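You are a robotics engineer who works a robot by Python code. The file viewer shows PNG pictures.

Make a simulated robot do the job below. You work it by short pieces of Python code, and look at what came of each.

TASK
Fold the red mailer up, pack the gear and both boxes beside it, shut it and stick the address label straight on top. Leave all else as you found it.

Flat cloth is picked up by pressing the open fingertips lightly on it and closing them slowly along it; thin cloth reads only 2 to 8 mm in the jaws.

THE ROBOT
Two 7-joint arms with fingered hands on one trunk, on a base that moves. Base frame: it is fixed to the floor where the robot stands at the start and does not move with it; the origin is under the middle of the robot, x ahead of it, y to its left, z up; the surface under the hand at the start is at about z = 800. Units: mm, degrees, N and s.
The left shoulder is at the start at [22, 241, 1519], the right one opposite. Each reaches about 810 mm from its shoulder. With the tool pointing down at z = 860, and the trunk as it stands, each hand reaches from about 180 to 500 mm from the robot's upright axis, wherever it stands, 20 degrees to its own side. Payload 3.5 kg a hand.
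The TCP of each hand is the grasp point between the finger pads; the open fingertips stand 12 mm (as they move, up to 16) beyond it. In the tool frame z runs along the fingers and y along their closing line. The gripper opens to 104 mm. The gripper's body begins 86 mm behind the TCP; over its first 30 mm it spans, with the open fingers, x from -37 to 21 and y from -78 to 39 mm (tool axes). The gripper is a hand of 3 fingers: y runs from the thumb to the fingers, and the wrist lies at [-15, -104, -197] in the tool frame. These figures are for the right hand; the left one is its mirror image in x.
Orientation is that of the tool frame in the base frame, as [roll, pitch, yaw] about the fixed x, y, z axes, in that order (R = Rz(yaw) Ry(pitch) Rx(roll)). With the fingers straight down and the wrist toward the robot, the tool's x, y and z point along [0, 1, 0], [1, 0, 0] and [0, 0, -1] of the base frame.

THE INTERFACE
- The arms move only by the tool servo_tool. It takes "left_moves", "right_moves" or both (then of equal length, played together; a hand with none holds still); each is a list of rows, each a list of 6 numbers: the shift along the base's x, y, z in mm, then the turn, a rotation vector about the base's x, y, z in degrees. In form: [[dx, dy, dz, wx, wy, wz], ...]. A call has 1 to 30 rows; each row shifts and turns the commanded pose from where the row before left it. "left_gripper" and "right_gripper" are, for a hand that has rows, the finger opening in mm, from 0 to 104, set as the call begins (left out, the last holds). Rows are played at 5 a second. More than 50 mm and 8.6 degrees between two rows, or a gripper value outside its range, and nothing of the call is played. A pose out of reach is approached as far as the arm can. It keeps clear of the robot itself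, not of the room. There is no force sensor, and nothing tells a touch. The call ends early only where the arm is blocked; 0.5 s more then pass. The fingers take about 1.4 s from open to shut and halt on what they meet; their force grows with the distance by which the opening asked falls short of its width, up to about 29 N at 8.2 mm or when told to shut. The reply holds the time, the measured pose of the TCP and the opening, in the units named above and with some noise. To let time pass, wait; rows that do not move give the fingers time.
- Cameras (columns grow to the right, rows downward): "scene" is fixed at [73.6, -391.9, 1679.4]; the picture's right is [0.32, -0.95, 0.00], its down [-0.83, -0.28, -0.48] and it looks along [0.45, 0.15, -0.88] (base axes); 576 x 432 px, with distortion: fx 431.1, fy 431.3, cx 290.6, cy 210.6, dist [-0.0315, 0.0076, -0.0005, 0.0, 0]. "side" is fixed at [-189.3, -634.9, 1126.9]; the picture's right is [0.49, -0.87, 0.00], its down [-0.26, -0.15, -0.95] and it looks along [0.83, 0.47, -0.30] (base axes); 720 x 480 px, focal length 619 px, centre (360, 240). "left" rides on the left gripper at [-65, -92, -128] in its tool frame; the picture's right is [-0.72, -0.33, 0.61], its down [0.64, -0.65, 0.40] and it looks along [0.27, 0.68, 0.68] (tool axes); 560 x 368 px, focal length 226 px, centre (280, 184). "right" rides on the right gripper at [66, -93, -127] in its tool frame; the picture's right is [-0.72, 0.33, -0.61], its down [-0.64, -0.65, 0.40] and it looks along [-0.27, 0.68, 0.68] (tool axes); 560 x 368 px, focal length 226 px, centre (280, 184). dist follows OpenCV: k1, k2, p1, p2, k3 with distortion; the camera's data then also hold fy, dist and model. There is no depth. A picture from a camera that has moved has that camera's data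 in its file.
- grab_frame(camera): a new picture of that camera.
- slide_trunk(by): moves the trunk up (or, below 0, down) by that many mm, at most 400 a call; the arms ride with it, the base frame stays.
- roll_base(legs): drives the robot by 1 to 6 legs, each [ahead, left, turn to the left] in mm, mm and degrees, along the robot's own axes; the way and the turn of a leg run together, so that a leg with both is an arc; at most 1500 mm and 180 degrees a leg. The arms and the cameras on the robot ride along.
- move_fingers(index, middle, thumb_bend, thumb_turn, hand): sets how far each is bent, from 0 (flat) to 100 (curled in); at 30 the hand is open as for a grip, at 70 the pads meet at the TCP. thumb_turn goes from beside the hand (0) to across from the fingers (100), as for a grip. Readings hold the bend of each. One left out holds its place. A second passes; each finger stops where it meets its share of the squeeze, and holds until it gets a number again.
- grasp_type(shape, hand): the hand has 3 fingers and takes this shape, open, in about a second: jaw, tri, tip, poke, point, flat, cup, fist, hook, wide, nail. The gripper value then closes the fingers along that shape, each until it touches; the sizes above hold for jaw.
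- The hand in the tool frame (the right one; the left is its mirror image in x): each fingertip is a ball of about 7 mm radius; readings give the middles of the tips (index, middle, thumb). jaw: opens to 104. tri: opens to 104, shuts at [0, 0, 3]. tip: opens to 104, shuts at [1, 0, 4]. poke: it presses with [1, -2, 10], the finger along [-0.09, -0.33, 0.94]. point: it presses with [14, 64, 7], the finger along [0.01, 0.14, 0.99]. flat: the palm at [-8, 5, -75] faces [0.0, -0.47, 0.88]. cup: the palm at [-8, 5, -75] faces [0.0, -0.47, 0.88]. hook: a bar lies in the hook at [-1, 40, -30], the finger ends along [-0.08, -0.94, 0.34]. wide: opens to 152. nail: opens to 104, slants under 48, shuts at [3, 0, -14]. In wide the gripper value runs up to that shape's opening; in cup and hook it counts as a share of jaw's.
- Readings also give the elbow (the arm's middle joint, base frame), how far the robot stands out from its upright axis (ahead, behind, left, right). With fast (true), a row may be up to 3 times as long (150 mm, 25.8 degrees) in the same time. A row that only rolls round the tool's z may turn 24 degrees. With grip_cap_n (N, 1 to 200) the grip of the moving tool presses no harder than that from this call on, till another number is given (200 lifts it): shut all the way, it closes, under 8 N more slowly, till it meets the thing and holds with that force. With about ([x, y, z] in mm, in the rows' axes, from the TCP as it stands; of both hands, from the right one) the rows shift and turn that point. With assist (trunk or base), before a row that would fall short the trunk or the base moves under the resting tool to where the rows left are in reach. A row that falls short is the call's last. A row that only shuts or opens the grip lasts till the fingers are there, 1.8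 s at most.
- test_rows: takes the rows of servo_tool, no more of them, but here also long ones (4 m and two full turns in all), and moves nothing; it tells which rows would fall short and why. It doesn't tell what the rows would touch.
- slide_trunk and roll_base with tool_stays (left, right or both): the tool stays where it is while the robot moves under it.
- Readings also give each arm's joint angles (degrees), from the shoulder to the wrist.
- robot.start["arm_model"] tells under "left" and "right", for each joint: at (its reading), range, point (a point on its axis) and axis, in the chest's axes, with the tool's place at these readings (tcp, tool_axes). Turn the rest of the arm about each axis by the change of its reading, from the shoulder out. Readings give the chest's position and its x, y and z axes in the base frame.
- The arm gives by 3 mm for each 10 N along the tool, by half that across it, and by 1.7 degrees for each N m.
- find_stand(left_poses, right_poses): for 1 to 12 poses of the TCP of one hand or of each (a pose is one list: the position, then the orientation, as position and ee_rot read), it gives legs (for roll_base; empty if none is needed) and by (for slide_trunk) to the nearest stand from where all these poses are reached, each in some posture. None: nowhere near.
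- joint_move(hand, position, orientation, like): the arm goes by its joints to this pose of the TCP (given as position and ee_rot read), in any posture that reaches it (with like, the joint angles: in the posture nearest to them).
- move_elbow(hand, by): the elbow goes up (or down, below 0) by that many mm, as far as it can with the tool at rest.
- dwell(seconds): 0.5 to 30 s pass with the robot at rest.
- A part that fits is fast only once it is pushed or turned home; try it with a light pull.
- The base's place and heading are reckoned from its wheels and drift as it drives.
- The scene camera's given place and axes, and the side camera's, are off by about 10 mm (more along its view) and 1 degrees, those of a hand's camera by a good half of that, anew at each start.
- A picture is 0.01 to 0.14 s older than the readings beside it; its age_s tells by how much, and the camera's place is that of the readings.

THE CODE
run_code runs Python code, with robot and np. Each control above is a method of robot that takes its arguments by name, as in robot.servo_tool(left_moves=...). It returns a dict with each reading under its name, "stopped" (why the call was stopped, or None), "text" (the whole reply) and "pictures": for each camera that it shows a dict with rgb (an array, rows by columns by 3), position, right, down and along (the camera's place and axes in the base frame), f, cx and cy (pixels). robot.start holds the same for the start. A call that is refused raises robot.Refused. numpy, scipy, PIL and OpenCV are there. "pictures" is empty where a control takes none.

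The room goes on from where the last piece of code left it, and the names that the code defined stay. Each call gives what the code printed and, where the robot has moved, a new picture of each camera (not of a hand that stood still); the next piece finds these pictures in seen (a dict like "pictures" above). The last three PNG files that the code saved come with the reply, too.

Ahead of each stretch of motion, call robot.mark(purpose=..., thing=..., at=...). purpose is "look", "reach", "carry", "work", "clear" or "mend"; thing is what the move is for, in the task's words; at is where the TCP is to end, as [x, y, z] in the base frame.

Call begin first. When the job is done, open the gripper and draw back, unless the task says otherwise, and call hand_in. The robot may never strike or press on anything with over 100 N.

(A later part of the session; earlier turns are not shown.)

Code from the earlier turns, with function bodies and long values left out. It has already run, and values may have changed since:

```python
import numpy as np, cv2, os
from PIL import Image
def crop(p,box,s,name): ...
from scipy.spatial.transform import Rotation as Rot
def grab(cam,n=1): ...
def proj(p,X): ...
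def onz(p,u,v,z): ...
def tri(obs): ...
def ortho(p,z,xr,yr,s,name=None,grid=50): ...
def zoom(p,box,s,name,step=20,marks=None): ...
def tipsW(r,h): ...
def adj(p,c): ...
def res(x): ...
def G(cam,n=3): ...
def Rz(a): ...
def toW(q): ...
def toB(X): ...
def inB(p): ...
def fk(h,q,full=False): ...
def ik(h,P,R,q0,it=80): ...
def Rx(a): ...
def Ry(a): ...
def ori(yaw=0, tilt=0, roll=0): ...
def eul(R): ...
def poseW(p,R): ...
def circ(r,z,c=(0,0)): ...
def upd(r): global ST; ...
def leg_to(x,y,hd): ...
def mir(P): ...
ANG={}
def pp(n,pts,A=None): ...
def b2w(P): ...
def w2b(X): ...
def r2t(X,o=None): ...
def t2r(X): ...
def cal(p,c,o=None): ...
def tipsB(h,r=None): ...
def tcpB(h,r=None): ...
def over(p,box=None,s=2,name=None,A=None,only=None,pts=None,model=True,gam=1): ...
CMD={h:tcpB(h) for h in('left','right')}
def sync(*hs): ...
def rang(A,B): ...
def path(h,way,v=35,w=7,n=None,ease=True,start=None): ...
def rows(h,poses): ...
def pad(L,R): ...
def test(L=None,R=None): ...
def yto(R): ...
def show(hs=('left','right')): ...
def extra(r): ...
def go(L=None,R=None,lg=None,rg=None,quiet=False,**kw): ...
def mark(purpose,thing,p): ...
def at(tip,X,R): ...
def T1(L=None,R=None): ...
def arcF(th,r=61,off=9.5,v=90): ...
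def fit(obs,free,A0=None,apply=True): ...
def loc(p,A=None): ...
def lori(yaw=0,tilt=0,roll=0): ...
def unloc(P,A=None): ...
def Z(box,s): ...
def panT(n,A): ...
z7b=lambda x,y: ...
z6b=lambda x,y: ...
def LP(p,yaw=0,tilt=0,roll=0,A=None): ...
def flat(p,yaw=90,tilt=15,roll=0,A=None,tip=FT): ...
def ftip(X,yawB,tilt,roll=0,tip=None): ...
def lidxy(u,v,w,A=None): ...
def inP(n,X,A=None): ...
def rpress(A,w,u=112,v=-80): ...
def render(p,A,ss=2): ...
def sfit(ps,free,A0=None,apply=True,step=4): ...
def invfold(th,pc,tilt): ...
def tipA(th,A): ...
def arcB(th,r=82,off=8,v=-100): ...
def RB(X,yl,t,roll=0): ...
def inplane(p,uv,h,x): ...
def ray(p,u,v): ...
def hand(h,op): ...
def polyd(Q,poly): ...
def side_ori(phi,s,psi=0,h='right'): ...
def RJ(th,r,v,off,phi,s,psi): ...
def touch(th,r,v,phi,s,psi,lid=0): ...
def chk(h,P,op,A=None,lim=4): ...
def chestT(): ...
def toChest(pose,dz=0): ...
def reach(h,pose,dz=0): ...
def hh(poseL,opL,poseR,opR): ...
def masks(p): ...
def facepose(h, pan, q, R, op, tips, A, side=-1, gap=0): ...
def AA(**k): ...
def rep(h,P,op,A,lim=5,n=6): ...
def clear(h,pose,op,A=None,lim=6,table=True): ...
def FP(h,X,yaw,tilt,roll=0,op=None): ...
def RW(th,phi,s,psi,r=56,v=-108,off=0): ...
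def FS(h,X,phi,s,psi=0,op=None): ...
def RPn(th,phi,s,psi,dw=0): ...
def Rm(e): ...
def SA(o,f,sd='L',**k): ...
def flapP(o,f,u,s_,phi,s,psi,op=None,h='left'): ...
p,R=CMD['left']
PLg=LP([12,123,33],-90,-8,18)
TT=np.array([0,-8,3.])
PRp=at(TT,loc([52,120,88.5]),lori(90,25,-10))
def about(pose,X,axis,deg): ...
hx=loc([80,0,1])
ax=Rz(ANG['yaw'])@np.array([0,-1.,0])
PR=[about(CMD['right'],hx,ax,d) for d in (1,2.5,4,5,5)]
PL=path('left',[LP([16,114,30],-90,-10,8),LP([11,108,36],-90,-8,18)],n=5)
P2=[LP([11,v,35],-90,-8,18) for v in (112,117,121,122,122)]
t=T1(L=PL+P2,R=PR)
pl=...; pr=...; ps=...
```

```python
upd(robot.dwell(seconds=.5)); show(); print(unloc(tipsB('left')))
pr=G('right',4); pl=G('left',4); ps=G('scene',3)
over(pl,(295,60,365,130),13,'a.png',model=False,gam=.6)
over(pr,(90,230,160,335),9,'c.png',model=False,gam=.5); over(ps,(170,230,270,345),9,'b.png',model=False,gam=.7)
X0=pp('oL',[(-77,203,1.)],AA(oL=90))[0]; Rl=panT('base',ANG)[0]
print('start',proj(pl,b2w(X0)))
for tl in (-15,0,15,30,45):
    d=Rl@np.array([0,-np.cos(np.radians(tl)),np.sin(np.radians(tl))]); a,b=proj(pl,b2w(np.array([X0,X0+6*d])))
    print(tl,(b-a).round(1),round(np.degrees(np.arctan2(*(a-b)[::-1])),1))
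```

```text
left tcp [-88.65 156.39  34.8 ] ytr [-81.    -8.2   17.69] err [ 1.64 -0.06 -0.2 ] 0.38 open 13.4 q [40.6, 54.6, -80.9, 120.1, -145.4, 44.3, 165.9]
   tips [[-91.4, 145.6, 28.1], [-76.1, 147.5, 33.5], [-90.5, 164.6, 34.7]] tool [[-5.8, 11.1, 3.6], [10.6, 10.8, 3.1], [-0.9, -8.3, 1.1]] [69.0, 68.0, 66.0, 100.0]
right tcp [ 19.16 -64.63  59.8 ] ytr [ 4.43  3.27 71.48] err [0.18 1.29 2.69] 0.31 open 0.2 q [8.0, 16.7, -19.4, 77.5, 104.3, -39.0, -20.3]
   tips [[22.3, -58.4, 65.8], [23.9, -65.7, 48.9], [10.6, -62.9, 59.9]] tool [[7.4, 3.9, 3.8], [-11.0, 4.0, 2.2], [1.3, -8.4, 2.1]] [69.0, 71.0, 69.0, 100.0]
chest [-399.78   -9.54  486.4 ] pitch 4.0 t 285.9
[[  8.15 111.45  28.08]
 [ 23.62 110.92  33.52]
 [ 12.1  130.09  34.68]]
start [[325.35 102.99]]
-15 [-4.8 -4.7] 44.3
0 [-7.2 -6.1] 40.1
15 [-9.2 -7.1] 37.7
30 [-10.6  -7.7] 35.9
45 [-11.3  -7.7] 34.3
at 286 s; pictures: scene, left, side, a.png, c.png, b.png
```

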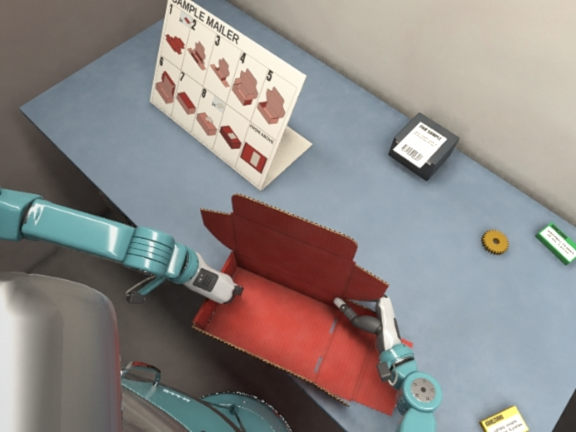

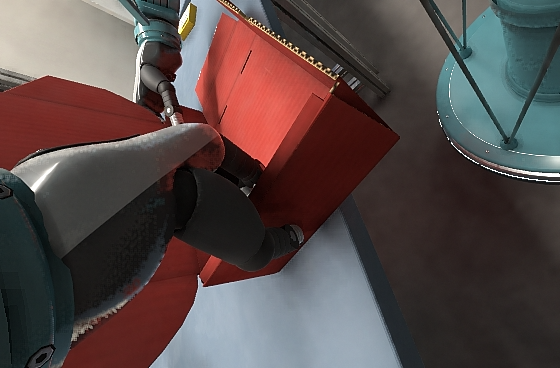

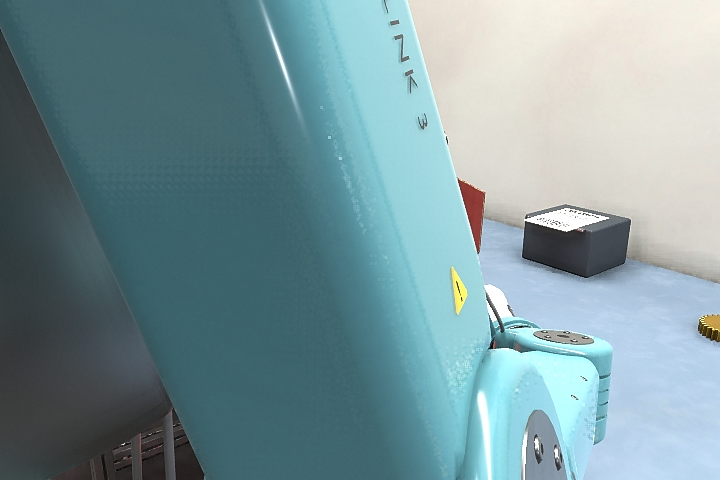

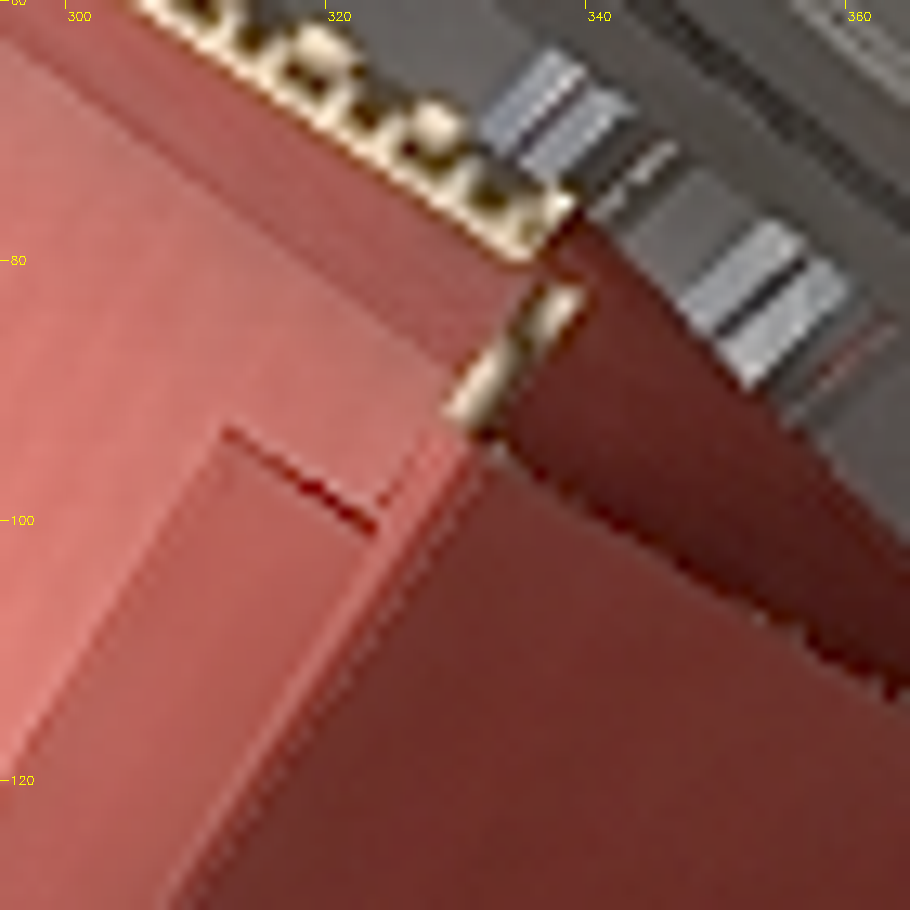

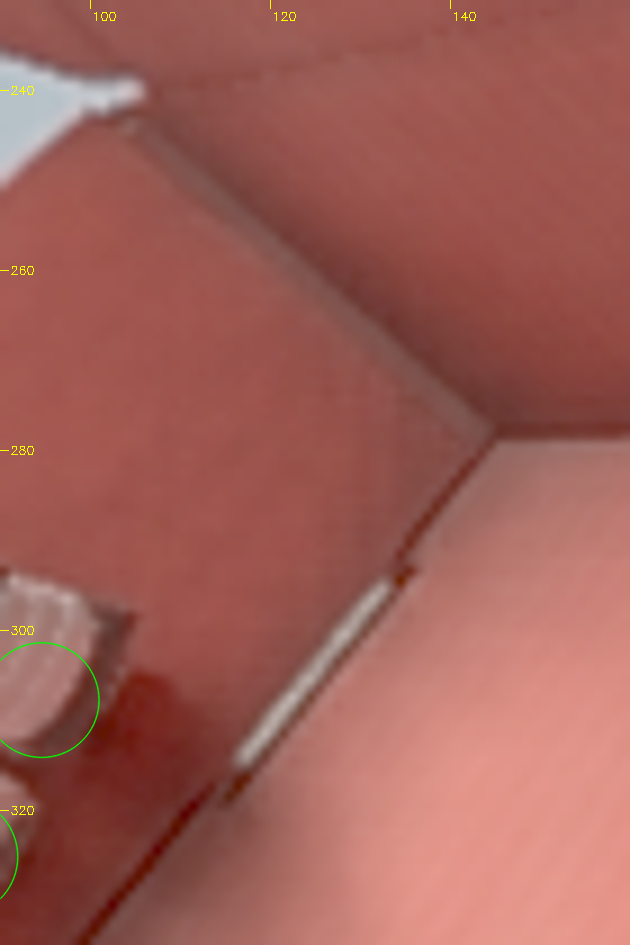

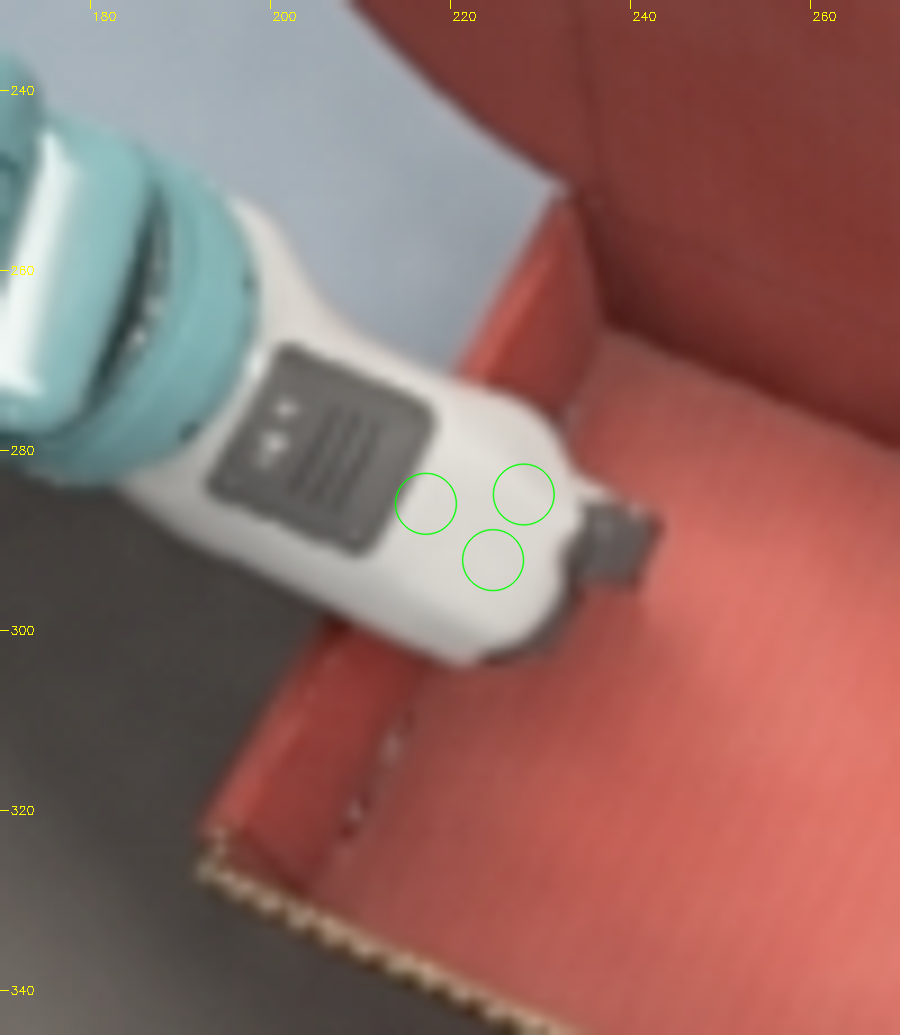

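```python
ANG.update(B=89,oL=90,sL=57,iL=123,eBL=90,eFL=90)
p,R=CMD['right']
X1=[(p-R[:,2]*45+[3,0,-12],R),(p-R[:,2]*103+[0,0,-16],R)]
def RP(w,v=118,u=52): return at(TT,loc([u,v,w]),lori(90,25,-10))
X2=[LP([48,-228,105],28,0,46),LP([28,-150,128],62,6,16),LP([40,-10,132],86,18,-5),RP(118,98),RP(97)]
PX=path('right',X1+X2,v=34,w=7.8); t=T1(R=PX); print(len(PX),t); chk('right',PX[:5],44,lim=3); print('--'); chk('right',PX[5:9],40,lim=6); chk('right',PX[9:],0,lim=6)
print([hh(tcpB('left'),12,q,0) for q in PX[-5:]])
if 'every row' in t:
    mark('clear','red mailer: back wall',PX[4][0]); go(R=[CMD['right']]+PX[:5],rg=40,quiet=True)
    mark('reach','red mailer: top of the left inner wall',PX[-1][0]); go(R=PX[5:],rg=0); show(['left'])
    print(unloc(tipsB('right')),unloc(tipsB('left')))
    pr=G('right',3); pl=G('left',3); ps=G('scene',3)
    over(ps,(150,170,420,430),4,'a.png',gam=.7); over(pl,None,1.8,'b.png',gam=.6,model=False); over(pr,None,1.8,'c.png',gam=.6,model=False)
```

```text
26 every row is in reach
--
  4 [ -22. -141.  124.] {'m-dR': 0.2}
  5 [ -28. -123.  127.] {'palm-dR': -4.0, 'm-dR': 3.0}
  6 [ -31. -103.  128.] {'palm-dR': 2.4}
[('palm/iT', 28.0), ('palm/iT', 17.0), ('palm/i', 17.1), ('palm/i', 15.5), ('palm/i', 9.9)]
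right tcp [-49.92 165.99 102.7 ] ytr [99.49 25.26 -9.96] err [ 0.72  1.13 -0.36] 0.44 open 0.0 q [33.3, 1.3, -54.1, 80.2, 69.2, -49.3, -62.2]
   tips [[-57.2, 170.6, 99.4], [-42.2, 169.4, 101.8], [-49.3, 164.7, 100.4]] tool [[7.3, 3.8, 4.2], [-7.8, 1.5, 3.1], [-0.1, -2.2, 1.5]] [70.0, 72.0, 74.0, 100.0]
chest [-399.59   -9.91  486.7 ] pitch 4.0 t 293.6
left tcp [-87.7  155.38  35.4 ] ytr [-81.    -8.2   17.69] err [ 2.59 -1.07  0.4 ] 0.38 open 12.1 q [40.6, 54.5, -80.9, 120.1, -145.4, 44.3, 165.9]
   tips [[-90.5, 144.6, 28.7], [-74.9, 147.8, 34.4], [-89.5, 163.6, 35.3]] tool [[-5.8, 11.1, 3.6], [11.0, 9.5, 3.1], [-0.9, -8.3, 1.1]] [69.0, 69.0, 66.0, 100.0]
chest [-399.59   -9.91  486.7 ] pitch 4.0 t 293.6
[[ 45.87 130.7   99.44]
 [ 60.58 127.13 101.8 ]
 [ 52.74 123.63 100.44]] [[  8.93 110.3   28.68]
 [ 24.79 111.05  34.43]
 [ 12.89 128.94  35.28]]
at 294 s; pictures: scene, right, side, a.png, b.png, c.png
```

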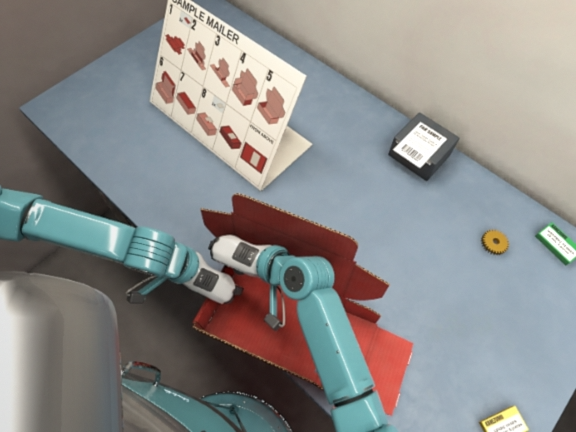

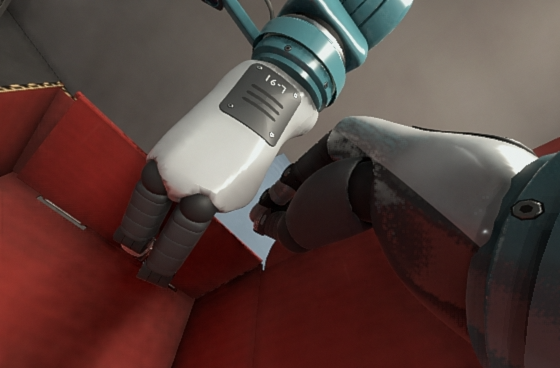

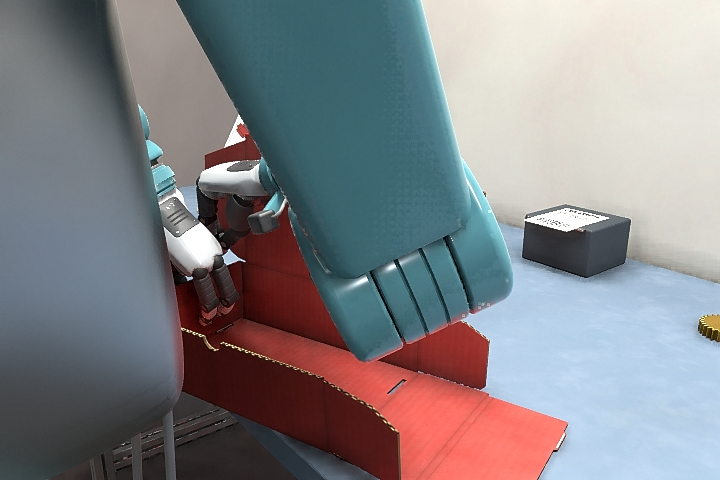

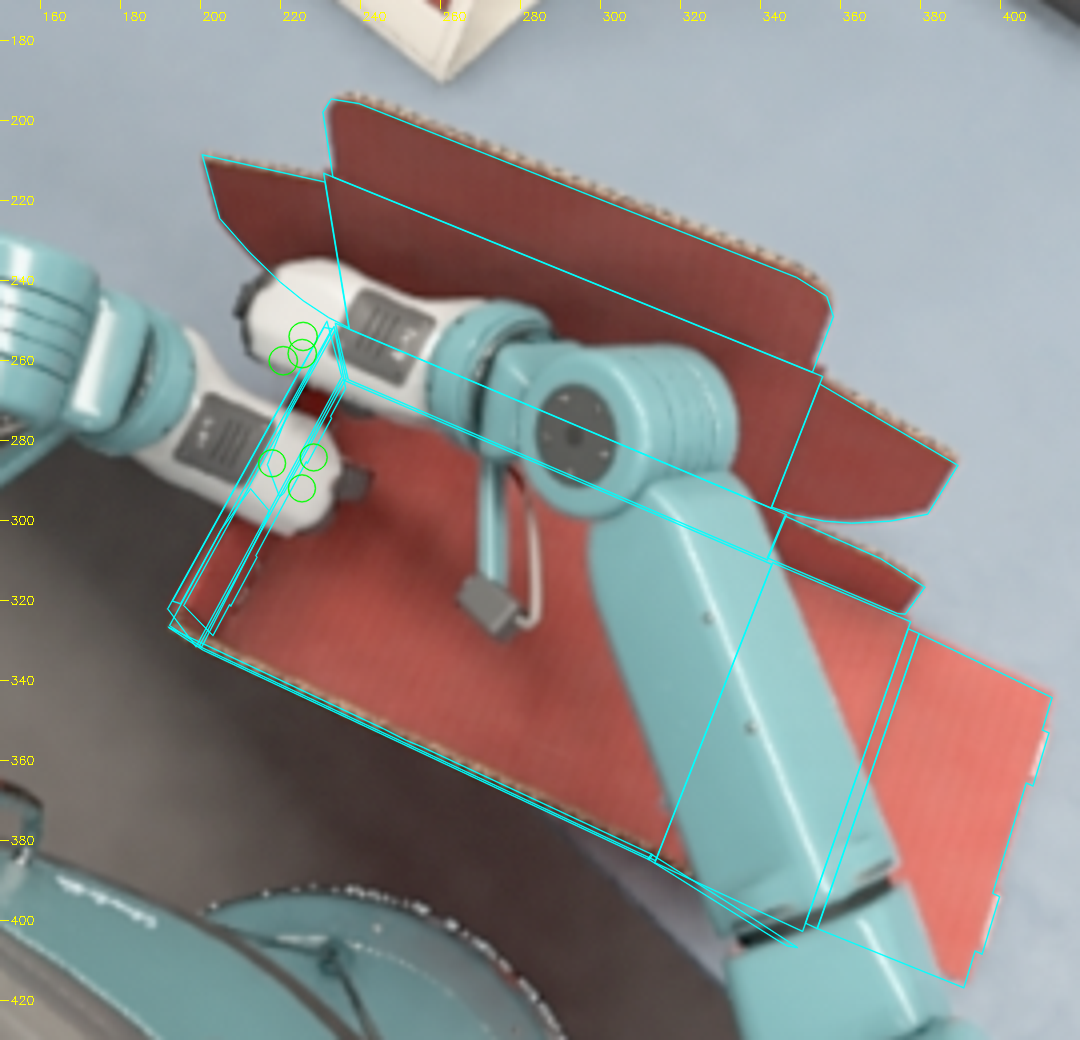

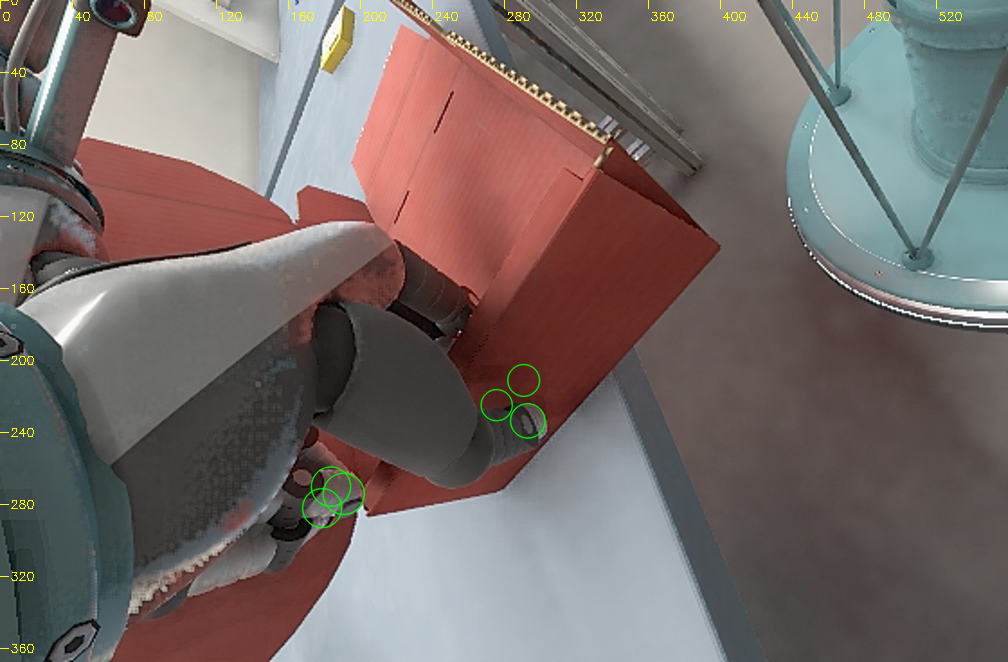

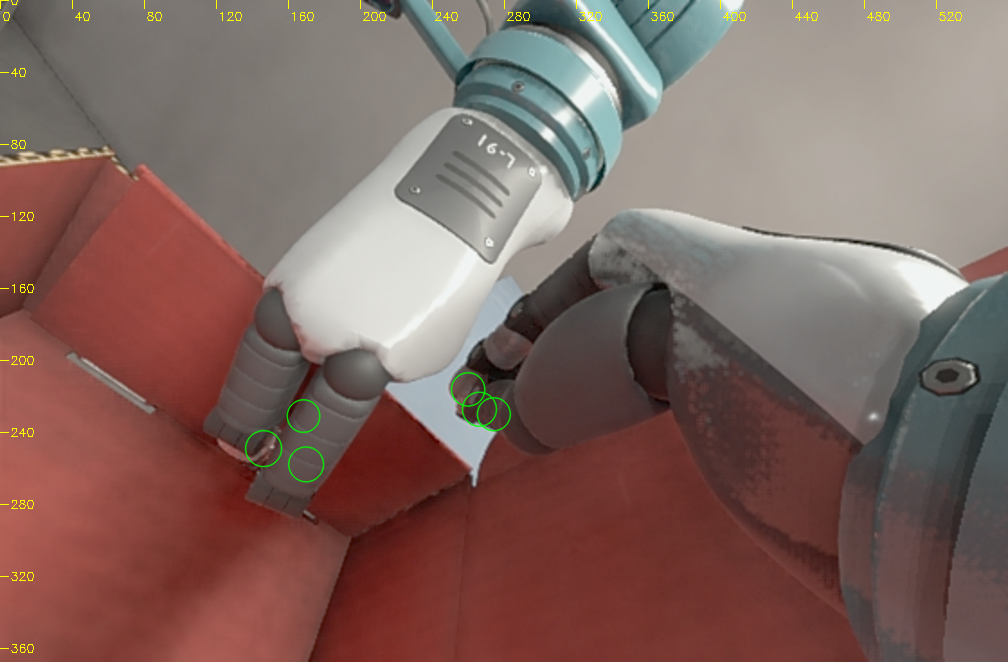

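```python
import inspect
print(ANG)
show()
```

```text
{'du': -81.75318953000723, 'dv': 34.25118569748073, 'yaw': 9.147995199691103, 'F': 84.5, 'eFR': -7, 'eFL': 90, 'hz': 1, 'B': 89, 'lid': -1.9734575069924112, 'dR': 0, 'dL': 0, 'eBR': 0, 'tuck': 0, 'eBL': 90, 'oL': 90, 'sL': 57, 'iL': 123}
left tcp [-87.7  155.38  35.4 ] ytr [-81.    -8.2   17.69] err [ 2.59 -1.07  0.4 ] 0.38 open 12.1 q [40.6, 54.5, -80.9, 120.1, -145.4, 44.3, 165.9]
   tips [[-90.5, 144.6, 28.7], [-74.9, 147.8, 34.4], [-89.5, 163.6, 35.3]] tool [[-5.8, 11.1, 3.6], [11.0, 9.5, 3.1], [-0.9, -8.3, 1.1]] [69.0, 69.0, 66.0, 100.0]
right tcp [-49.92 165.99 102.7 ] ytr [99.49 25.26 -9.96] err [ 0.72  1.13 -0.36] 0.44 open 0.0 q [33.3, 1.3, -54.1, 80.2, 69.2, -49.3, -62.2]
   tips [[-57.2, 170.6, 99.4], [-42.2, 169.4, 101.8], [-49.3, 164.7, 100.4]] tool [[7.3, 3.8, 4.2], [-7.8, 1.5, 3.1], [-0.1, -2.2, 1.5]] [70.0, 72.0, 74.0, 100.0]
chest [-399.59   -9.91  486.7 ] pitch 4.0 t 293.6
at 294 s; pictures: none, as the robot has not moved
```

```python
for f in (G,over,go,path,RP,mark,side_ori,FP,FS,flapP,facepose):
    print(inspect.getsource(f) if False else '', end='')
pr=G('right'); pl=G('left'); ps=G('scene'); pd=G('side')
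over(pr,s=2,name='r.png',model=False); over(pl,s=2,name='l.png',model=False); over(ps,s=2,name='s.png')
```

```text
at 294 s; pictures: r.png, l.png, s.png
```

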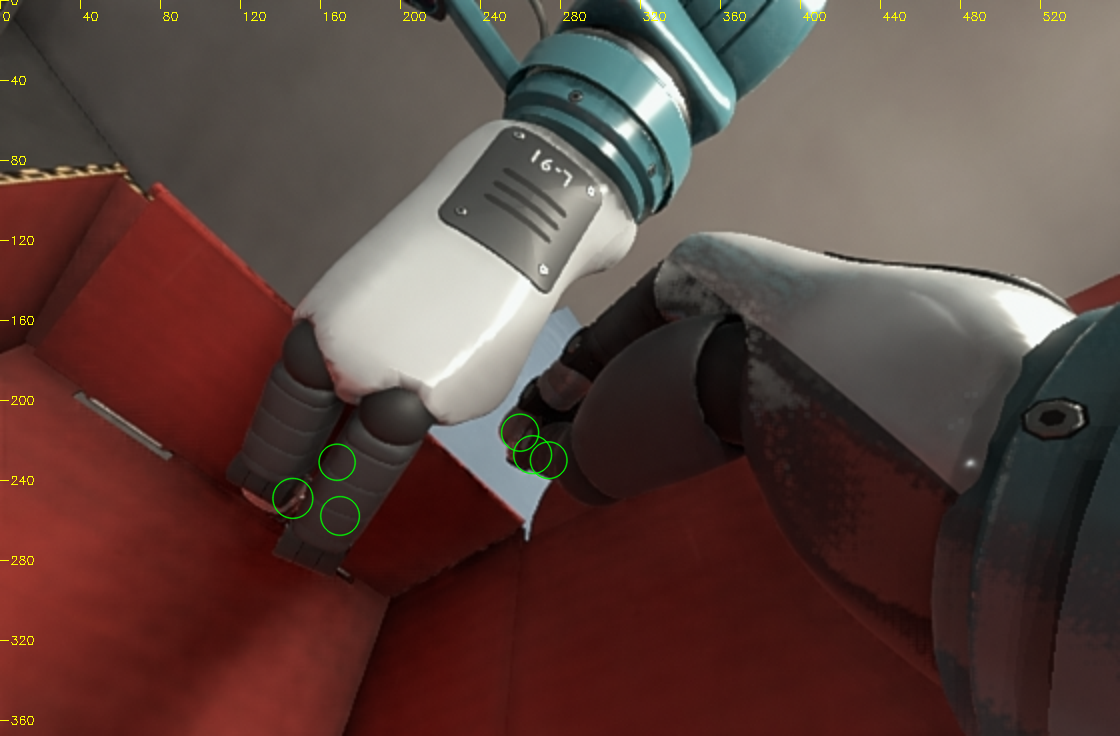

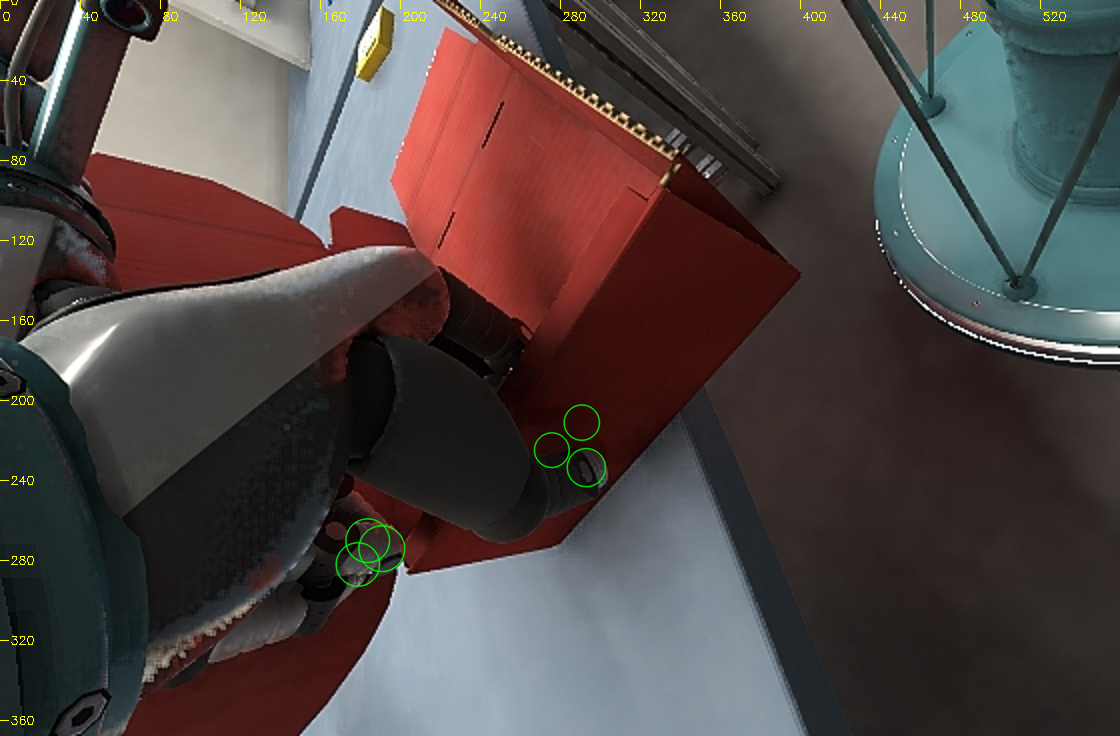

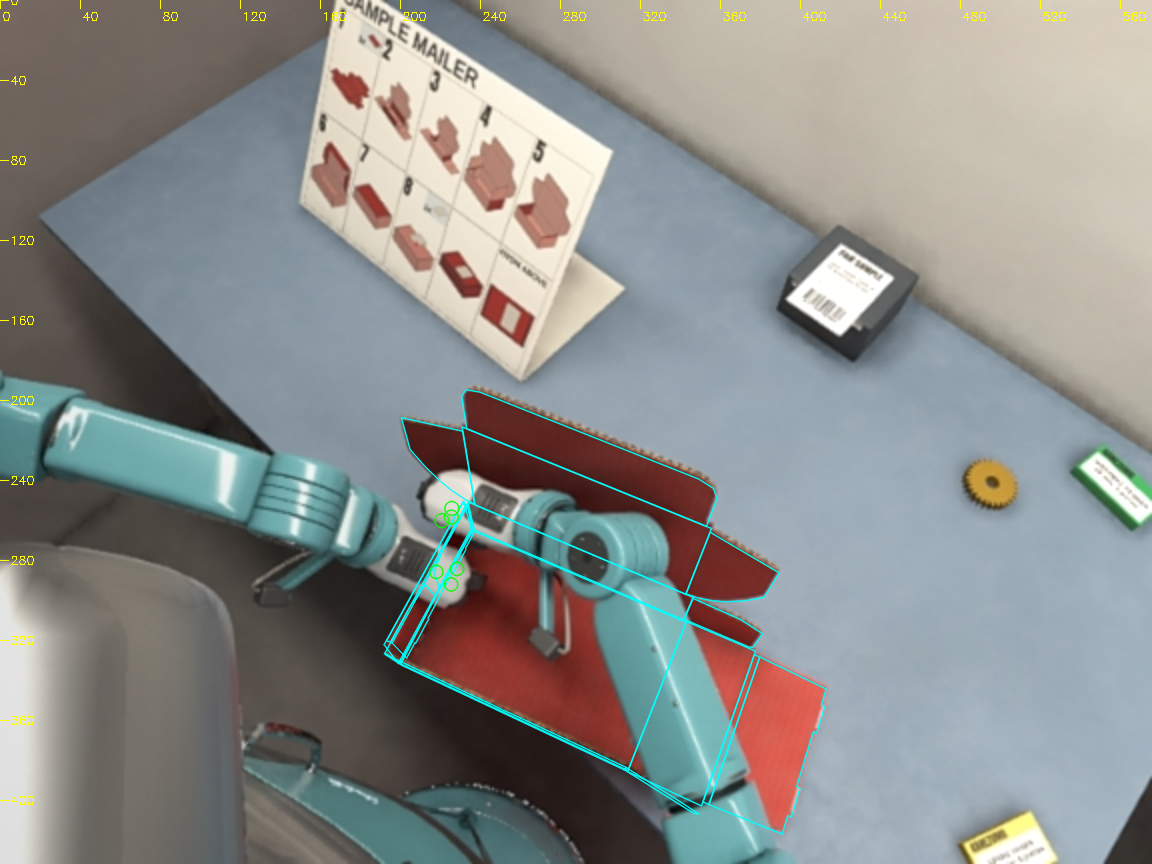

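```python
print(CMD['right'][0], RP(97)[0])
way=[RP(90,v=109.5),RP(83,v=109.5),RP(76,v=109.5)]
R_=path('right',way,v=7,w=4)
print(len(R_)); print(T1(None,R_))
for P_ in way: print(hh(CMD['left'],12,P_,0))
```

```text
[-50.64 164.86 103.06] [-50.64 164.86 103.06]
5
every row is in reach
('palm/i', 10.9)
('palm/i', 8.7)
('palm/i', 6.7)
at 294 s; pictures: scene, side
```

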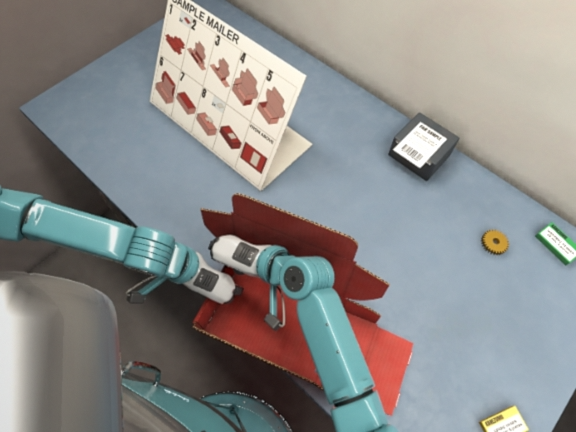

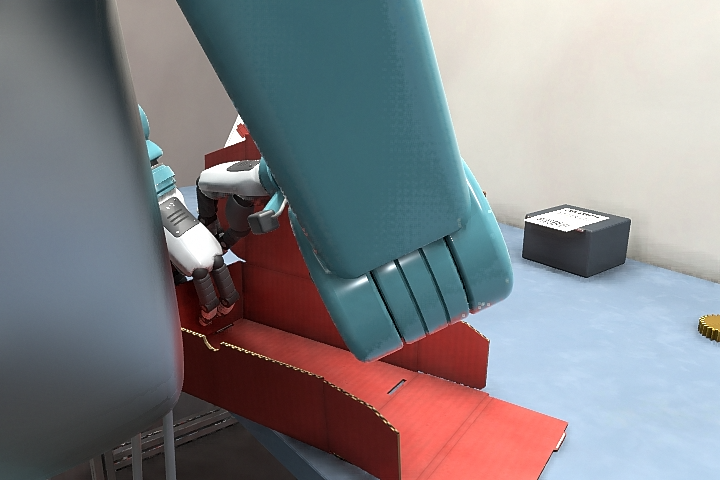

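```python
mark('work','red mailer: left inner wall top',way[-1][0])
r=go(None,R_)
print(r['text'][:1500] if isinstance(r,dict) else r)
for h in ('left','right'):
    print(h,[np.round(unloc(np.array(t)),1) for t in tipsB(h)])
pr1=G('right'); pl1=G('left')
over(pr1,box=(0,70,300,340),s=4,name='r.png',model=False,gam=0.7); over(pl1,box=(140,60,420,320),s=4,name='l.png',model=False,gam=0.7)
```

```text
right tcp [-49.64 157.32  90.9 ] ytr [ 99.54  25.54 -10.21] err [-0.34  0.85  8.84] 0.65 open 0.0 q [32.3, 2.1, -53.6, 78.7, 71.5, -48.3, -66.1]
   tips [[-56.9, 161.9, 87.6], [-41.9, 160.7, 90.0], [-49.6, 156.9, 88.9]] tool [[7.3, 3.8, 4.2], [-7.8, 1.5, 3.1], [0.3, -1.3, 1.6]] [70.0, 72.0, 74.0, 100.0]
chest [-400.23  -10.26  486.8 ] pitch 4.0 t 295.1
clock: 295.1
left_position: [291.2, -164.0, 836.7]
left_ee_rot: [-171.3, -17.5, -6.7]
left_opening: 9.9
left_shape: jaw
left_bend: [69.0, 69.0, 67.0, 100.0]
left_fingertips: [[-4.9, 10.0, 3.2], [9.6, 10.1, 3.0], [-1.1, -9.2, 1.3]]
left_joint angles: [40.6, 54.6, -80.9, 120.1, -145.4, 44.3, 165.9]
left_elbow: [193.1, 174.3, 1126.5]
right_position: [328.8, -171.1, 891.9]
right_ee_rot: [154.1, 9.2, 171.9]
right_opening: 0.0
right_shape: jaw
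right_bend: [70.0, 72.0, 74.0, 100.0]
right_fingertips: [[7.3, 3.8, 4.2], [-7.8, 1.5, 3.1], [0.3, -1.3, 1.6]]
right_joint angles: [32.3, 2.1, -53.6, 78.7, 71.5, -48.3, -66.1]
right_elbow: [72.5, -513.9, 1025.1]
right joints allow a turn about the tool's z of: [40.0, -110.0]
trunk travel left (down, up): [-381.0, 373.0]
robot x, y, heading: [-73.4, -245.5, -12.6]
stands out: [439.0, 240.0, 534.0, 308.0]
chest position: [-50.8, -254.2, 1287.8]
chest axes: [[0.973, -0.2196, -0.0711], [0.2202, 0.9754, 0.0005], [0.0693, -0.0161, 0.9975]]
left [array([  9.6, 111.6,  29.8]), array([ 23.3, 110.8,  34.3]), array([ 12.6, 130.2,  35.5])]
right [array([ 44.8, 122.1,  87.6]), array([ 59.5, 118.5,  90. ]), array([ 51.3, 115.9,  88.9])]
at 295 s; pictures: scene, right, side, r.png, l.png
```

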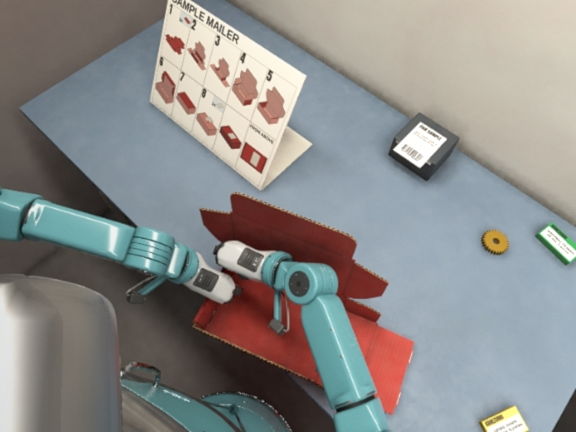

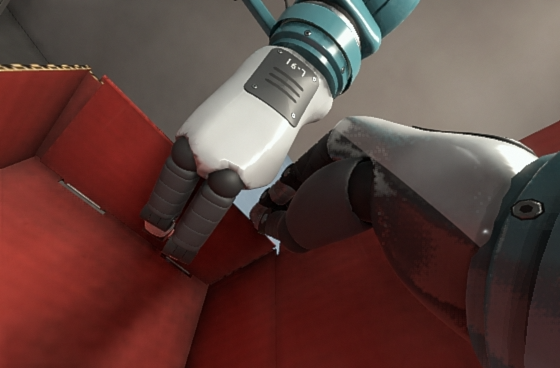

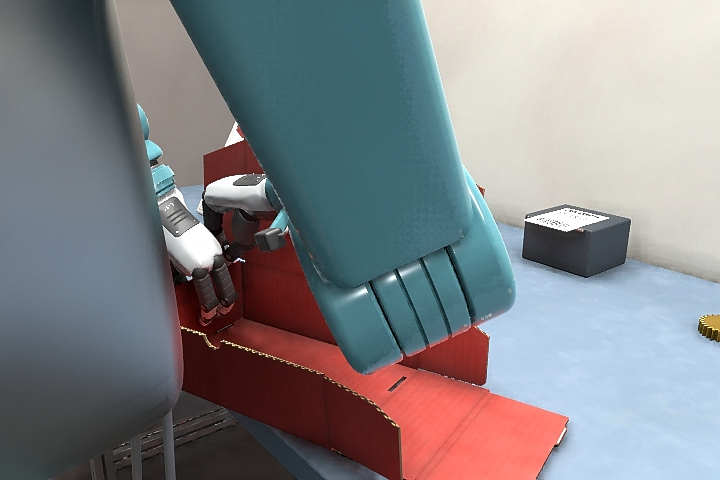

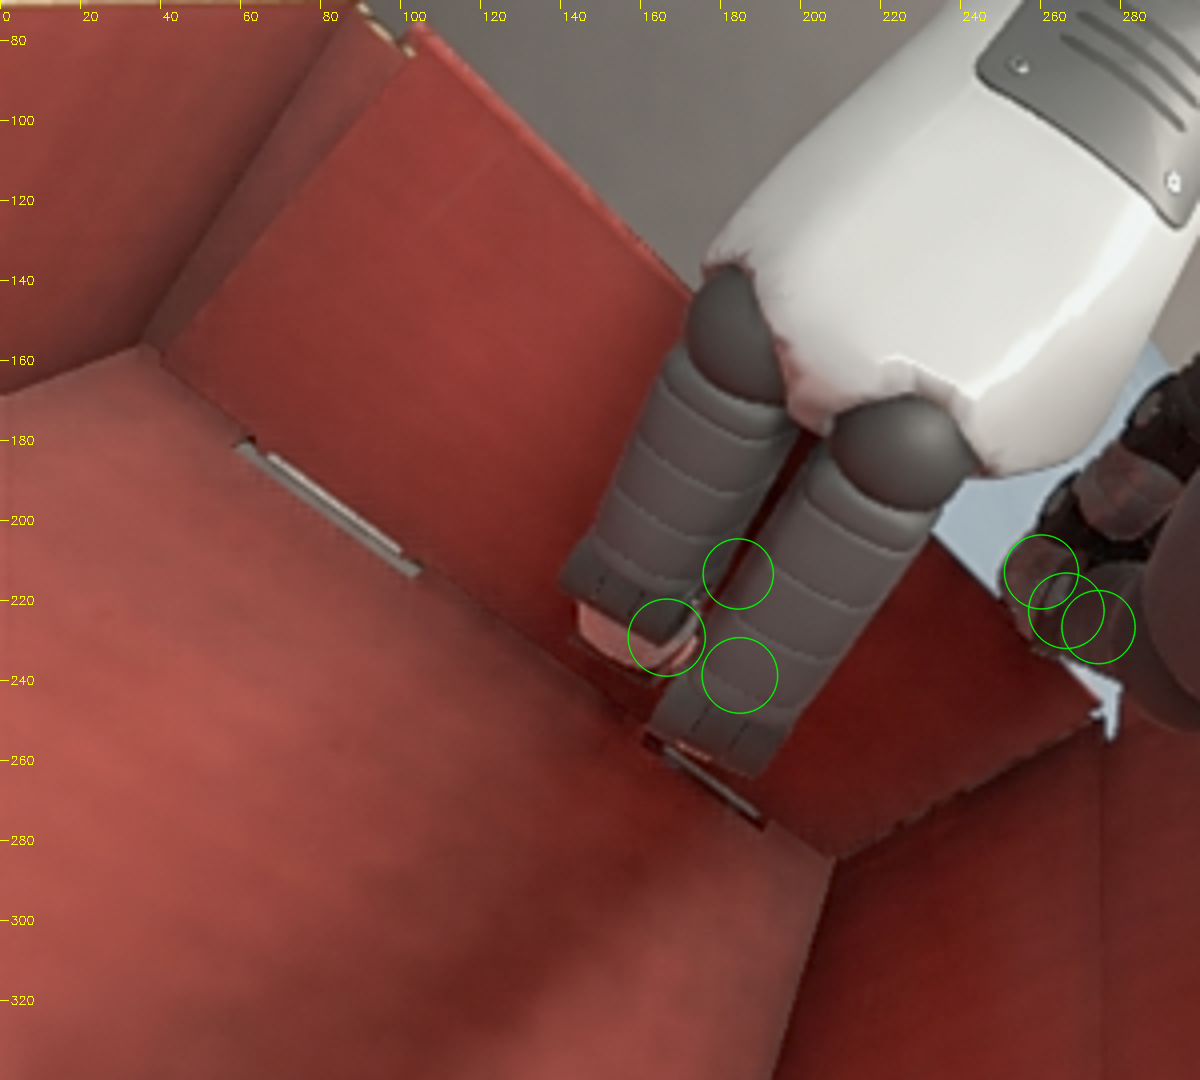

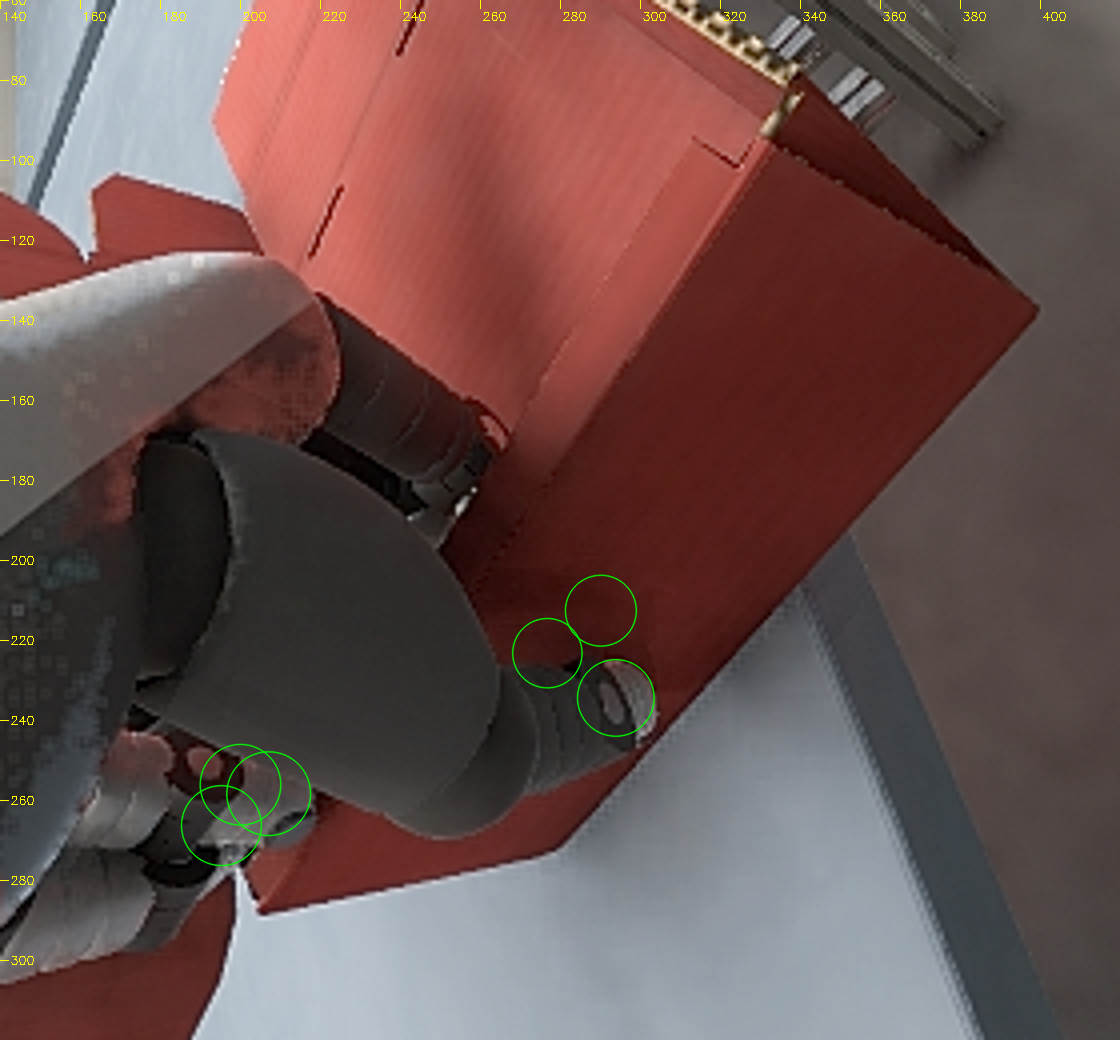

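```python
from PIL import Image
def crop(p,box,s,gam=0.7):
    a=np.clip((np.asarray(p['rgb'],float)/255)**gam*255,0,255).astype(np.uint8)
    return Image.fromarray(a).crop(box).resize(((box[2]-box[0])*s,(box[3]-box[1])*s),Image.BICUBIC)
def side_by(ims,name):
    W=sum(i.width for i in ims); H=max(i.height for i in ims)
    o=Image.new('RGB',(W,H)); x=0
    for i in ims: o.paste(i,(x,0)); x+=i.width
    o.save(name)
side_by([crop(pl,(250,50,370,210),6),crop(pl1,(250,50,370,210),6)],'a.png')
side_by([crop(pr,(10,160,130,260),6),crop(pr1,(30,145,150,245),6)],'b.png')
side_by([crop(pl,(160,235,260,315),7),crop(pl1,(160,235,260,315),7)],'c.png')
```

```text
at 295 s; pictures: a.png, b.png, c.png
```

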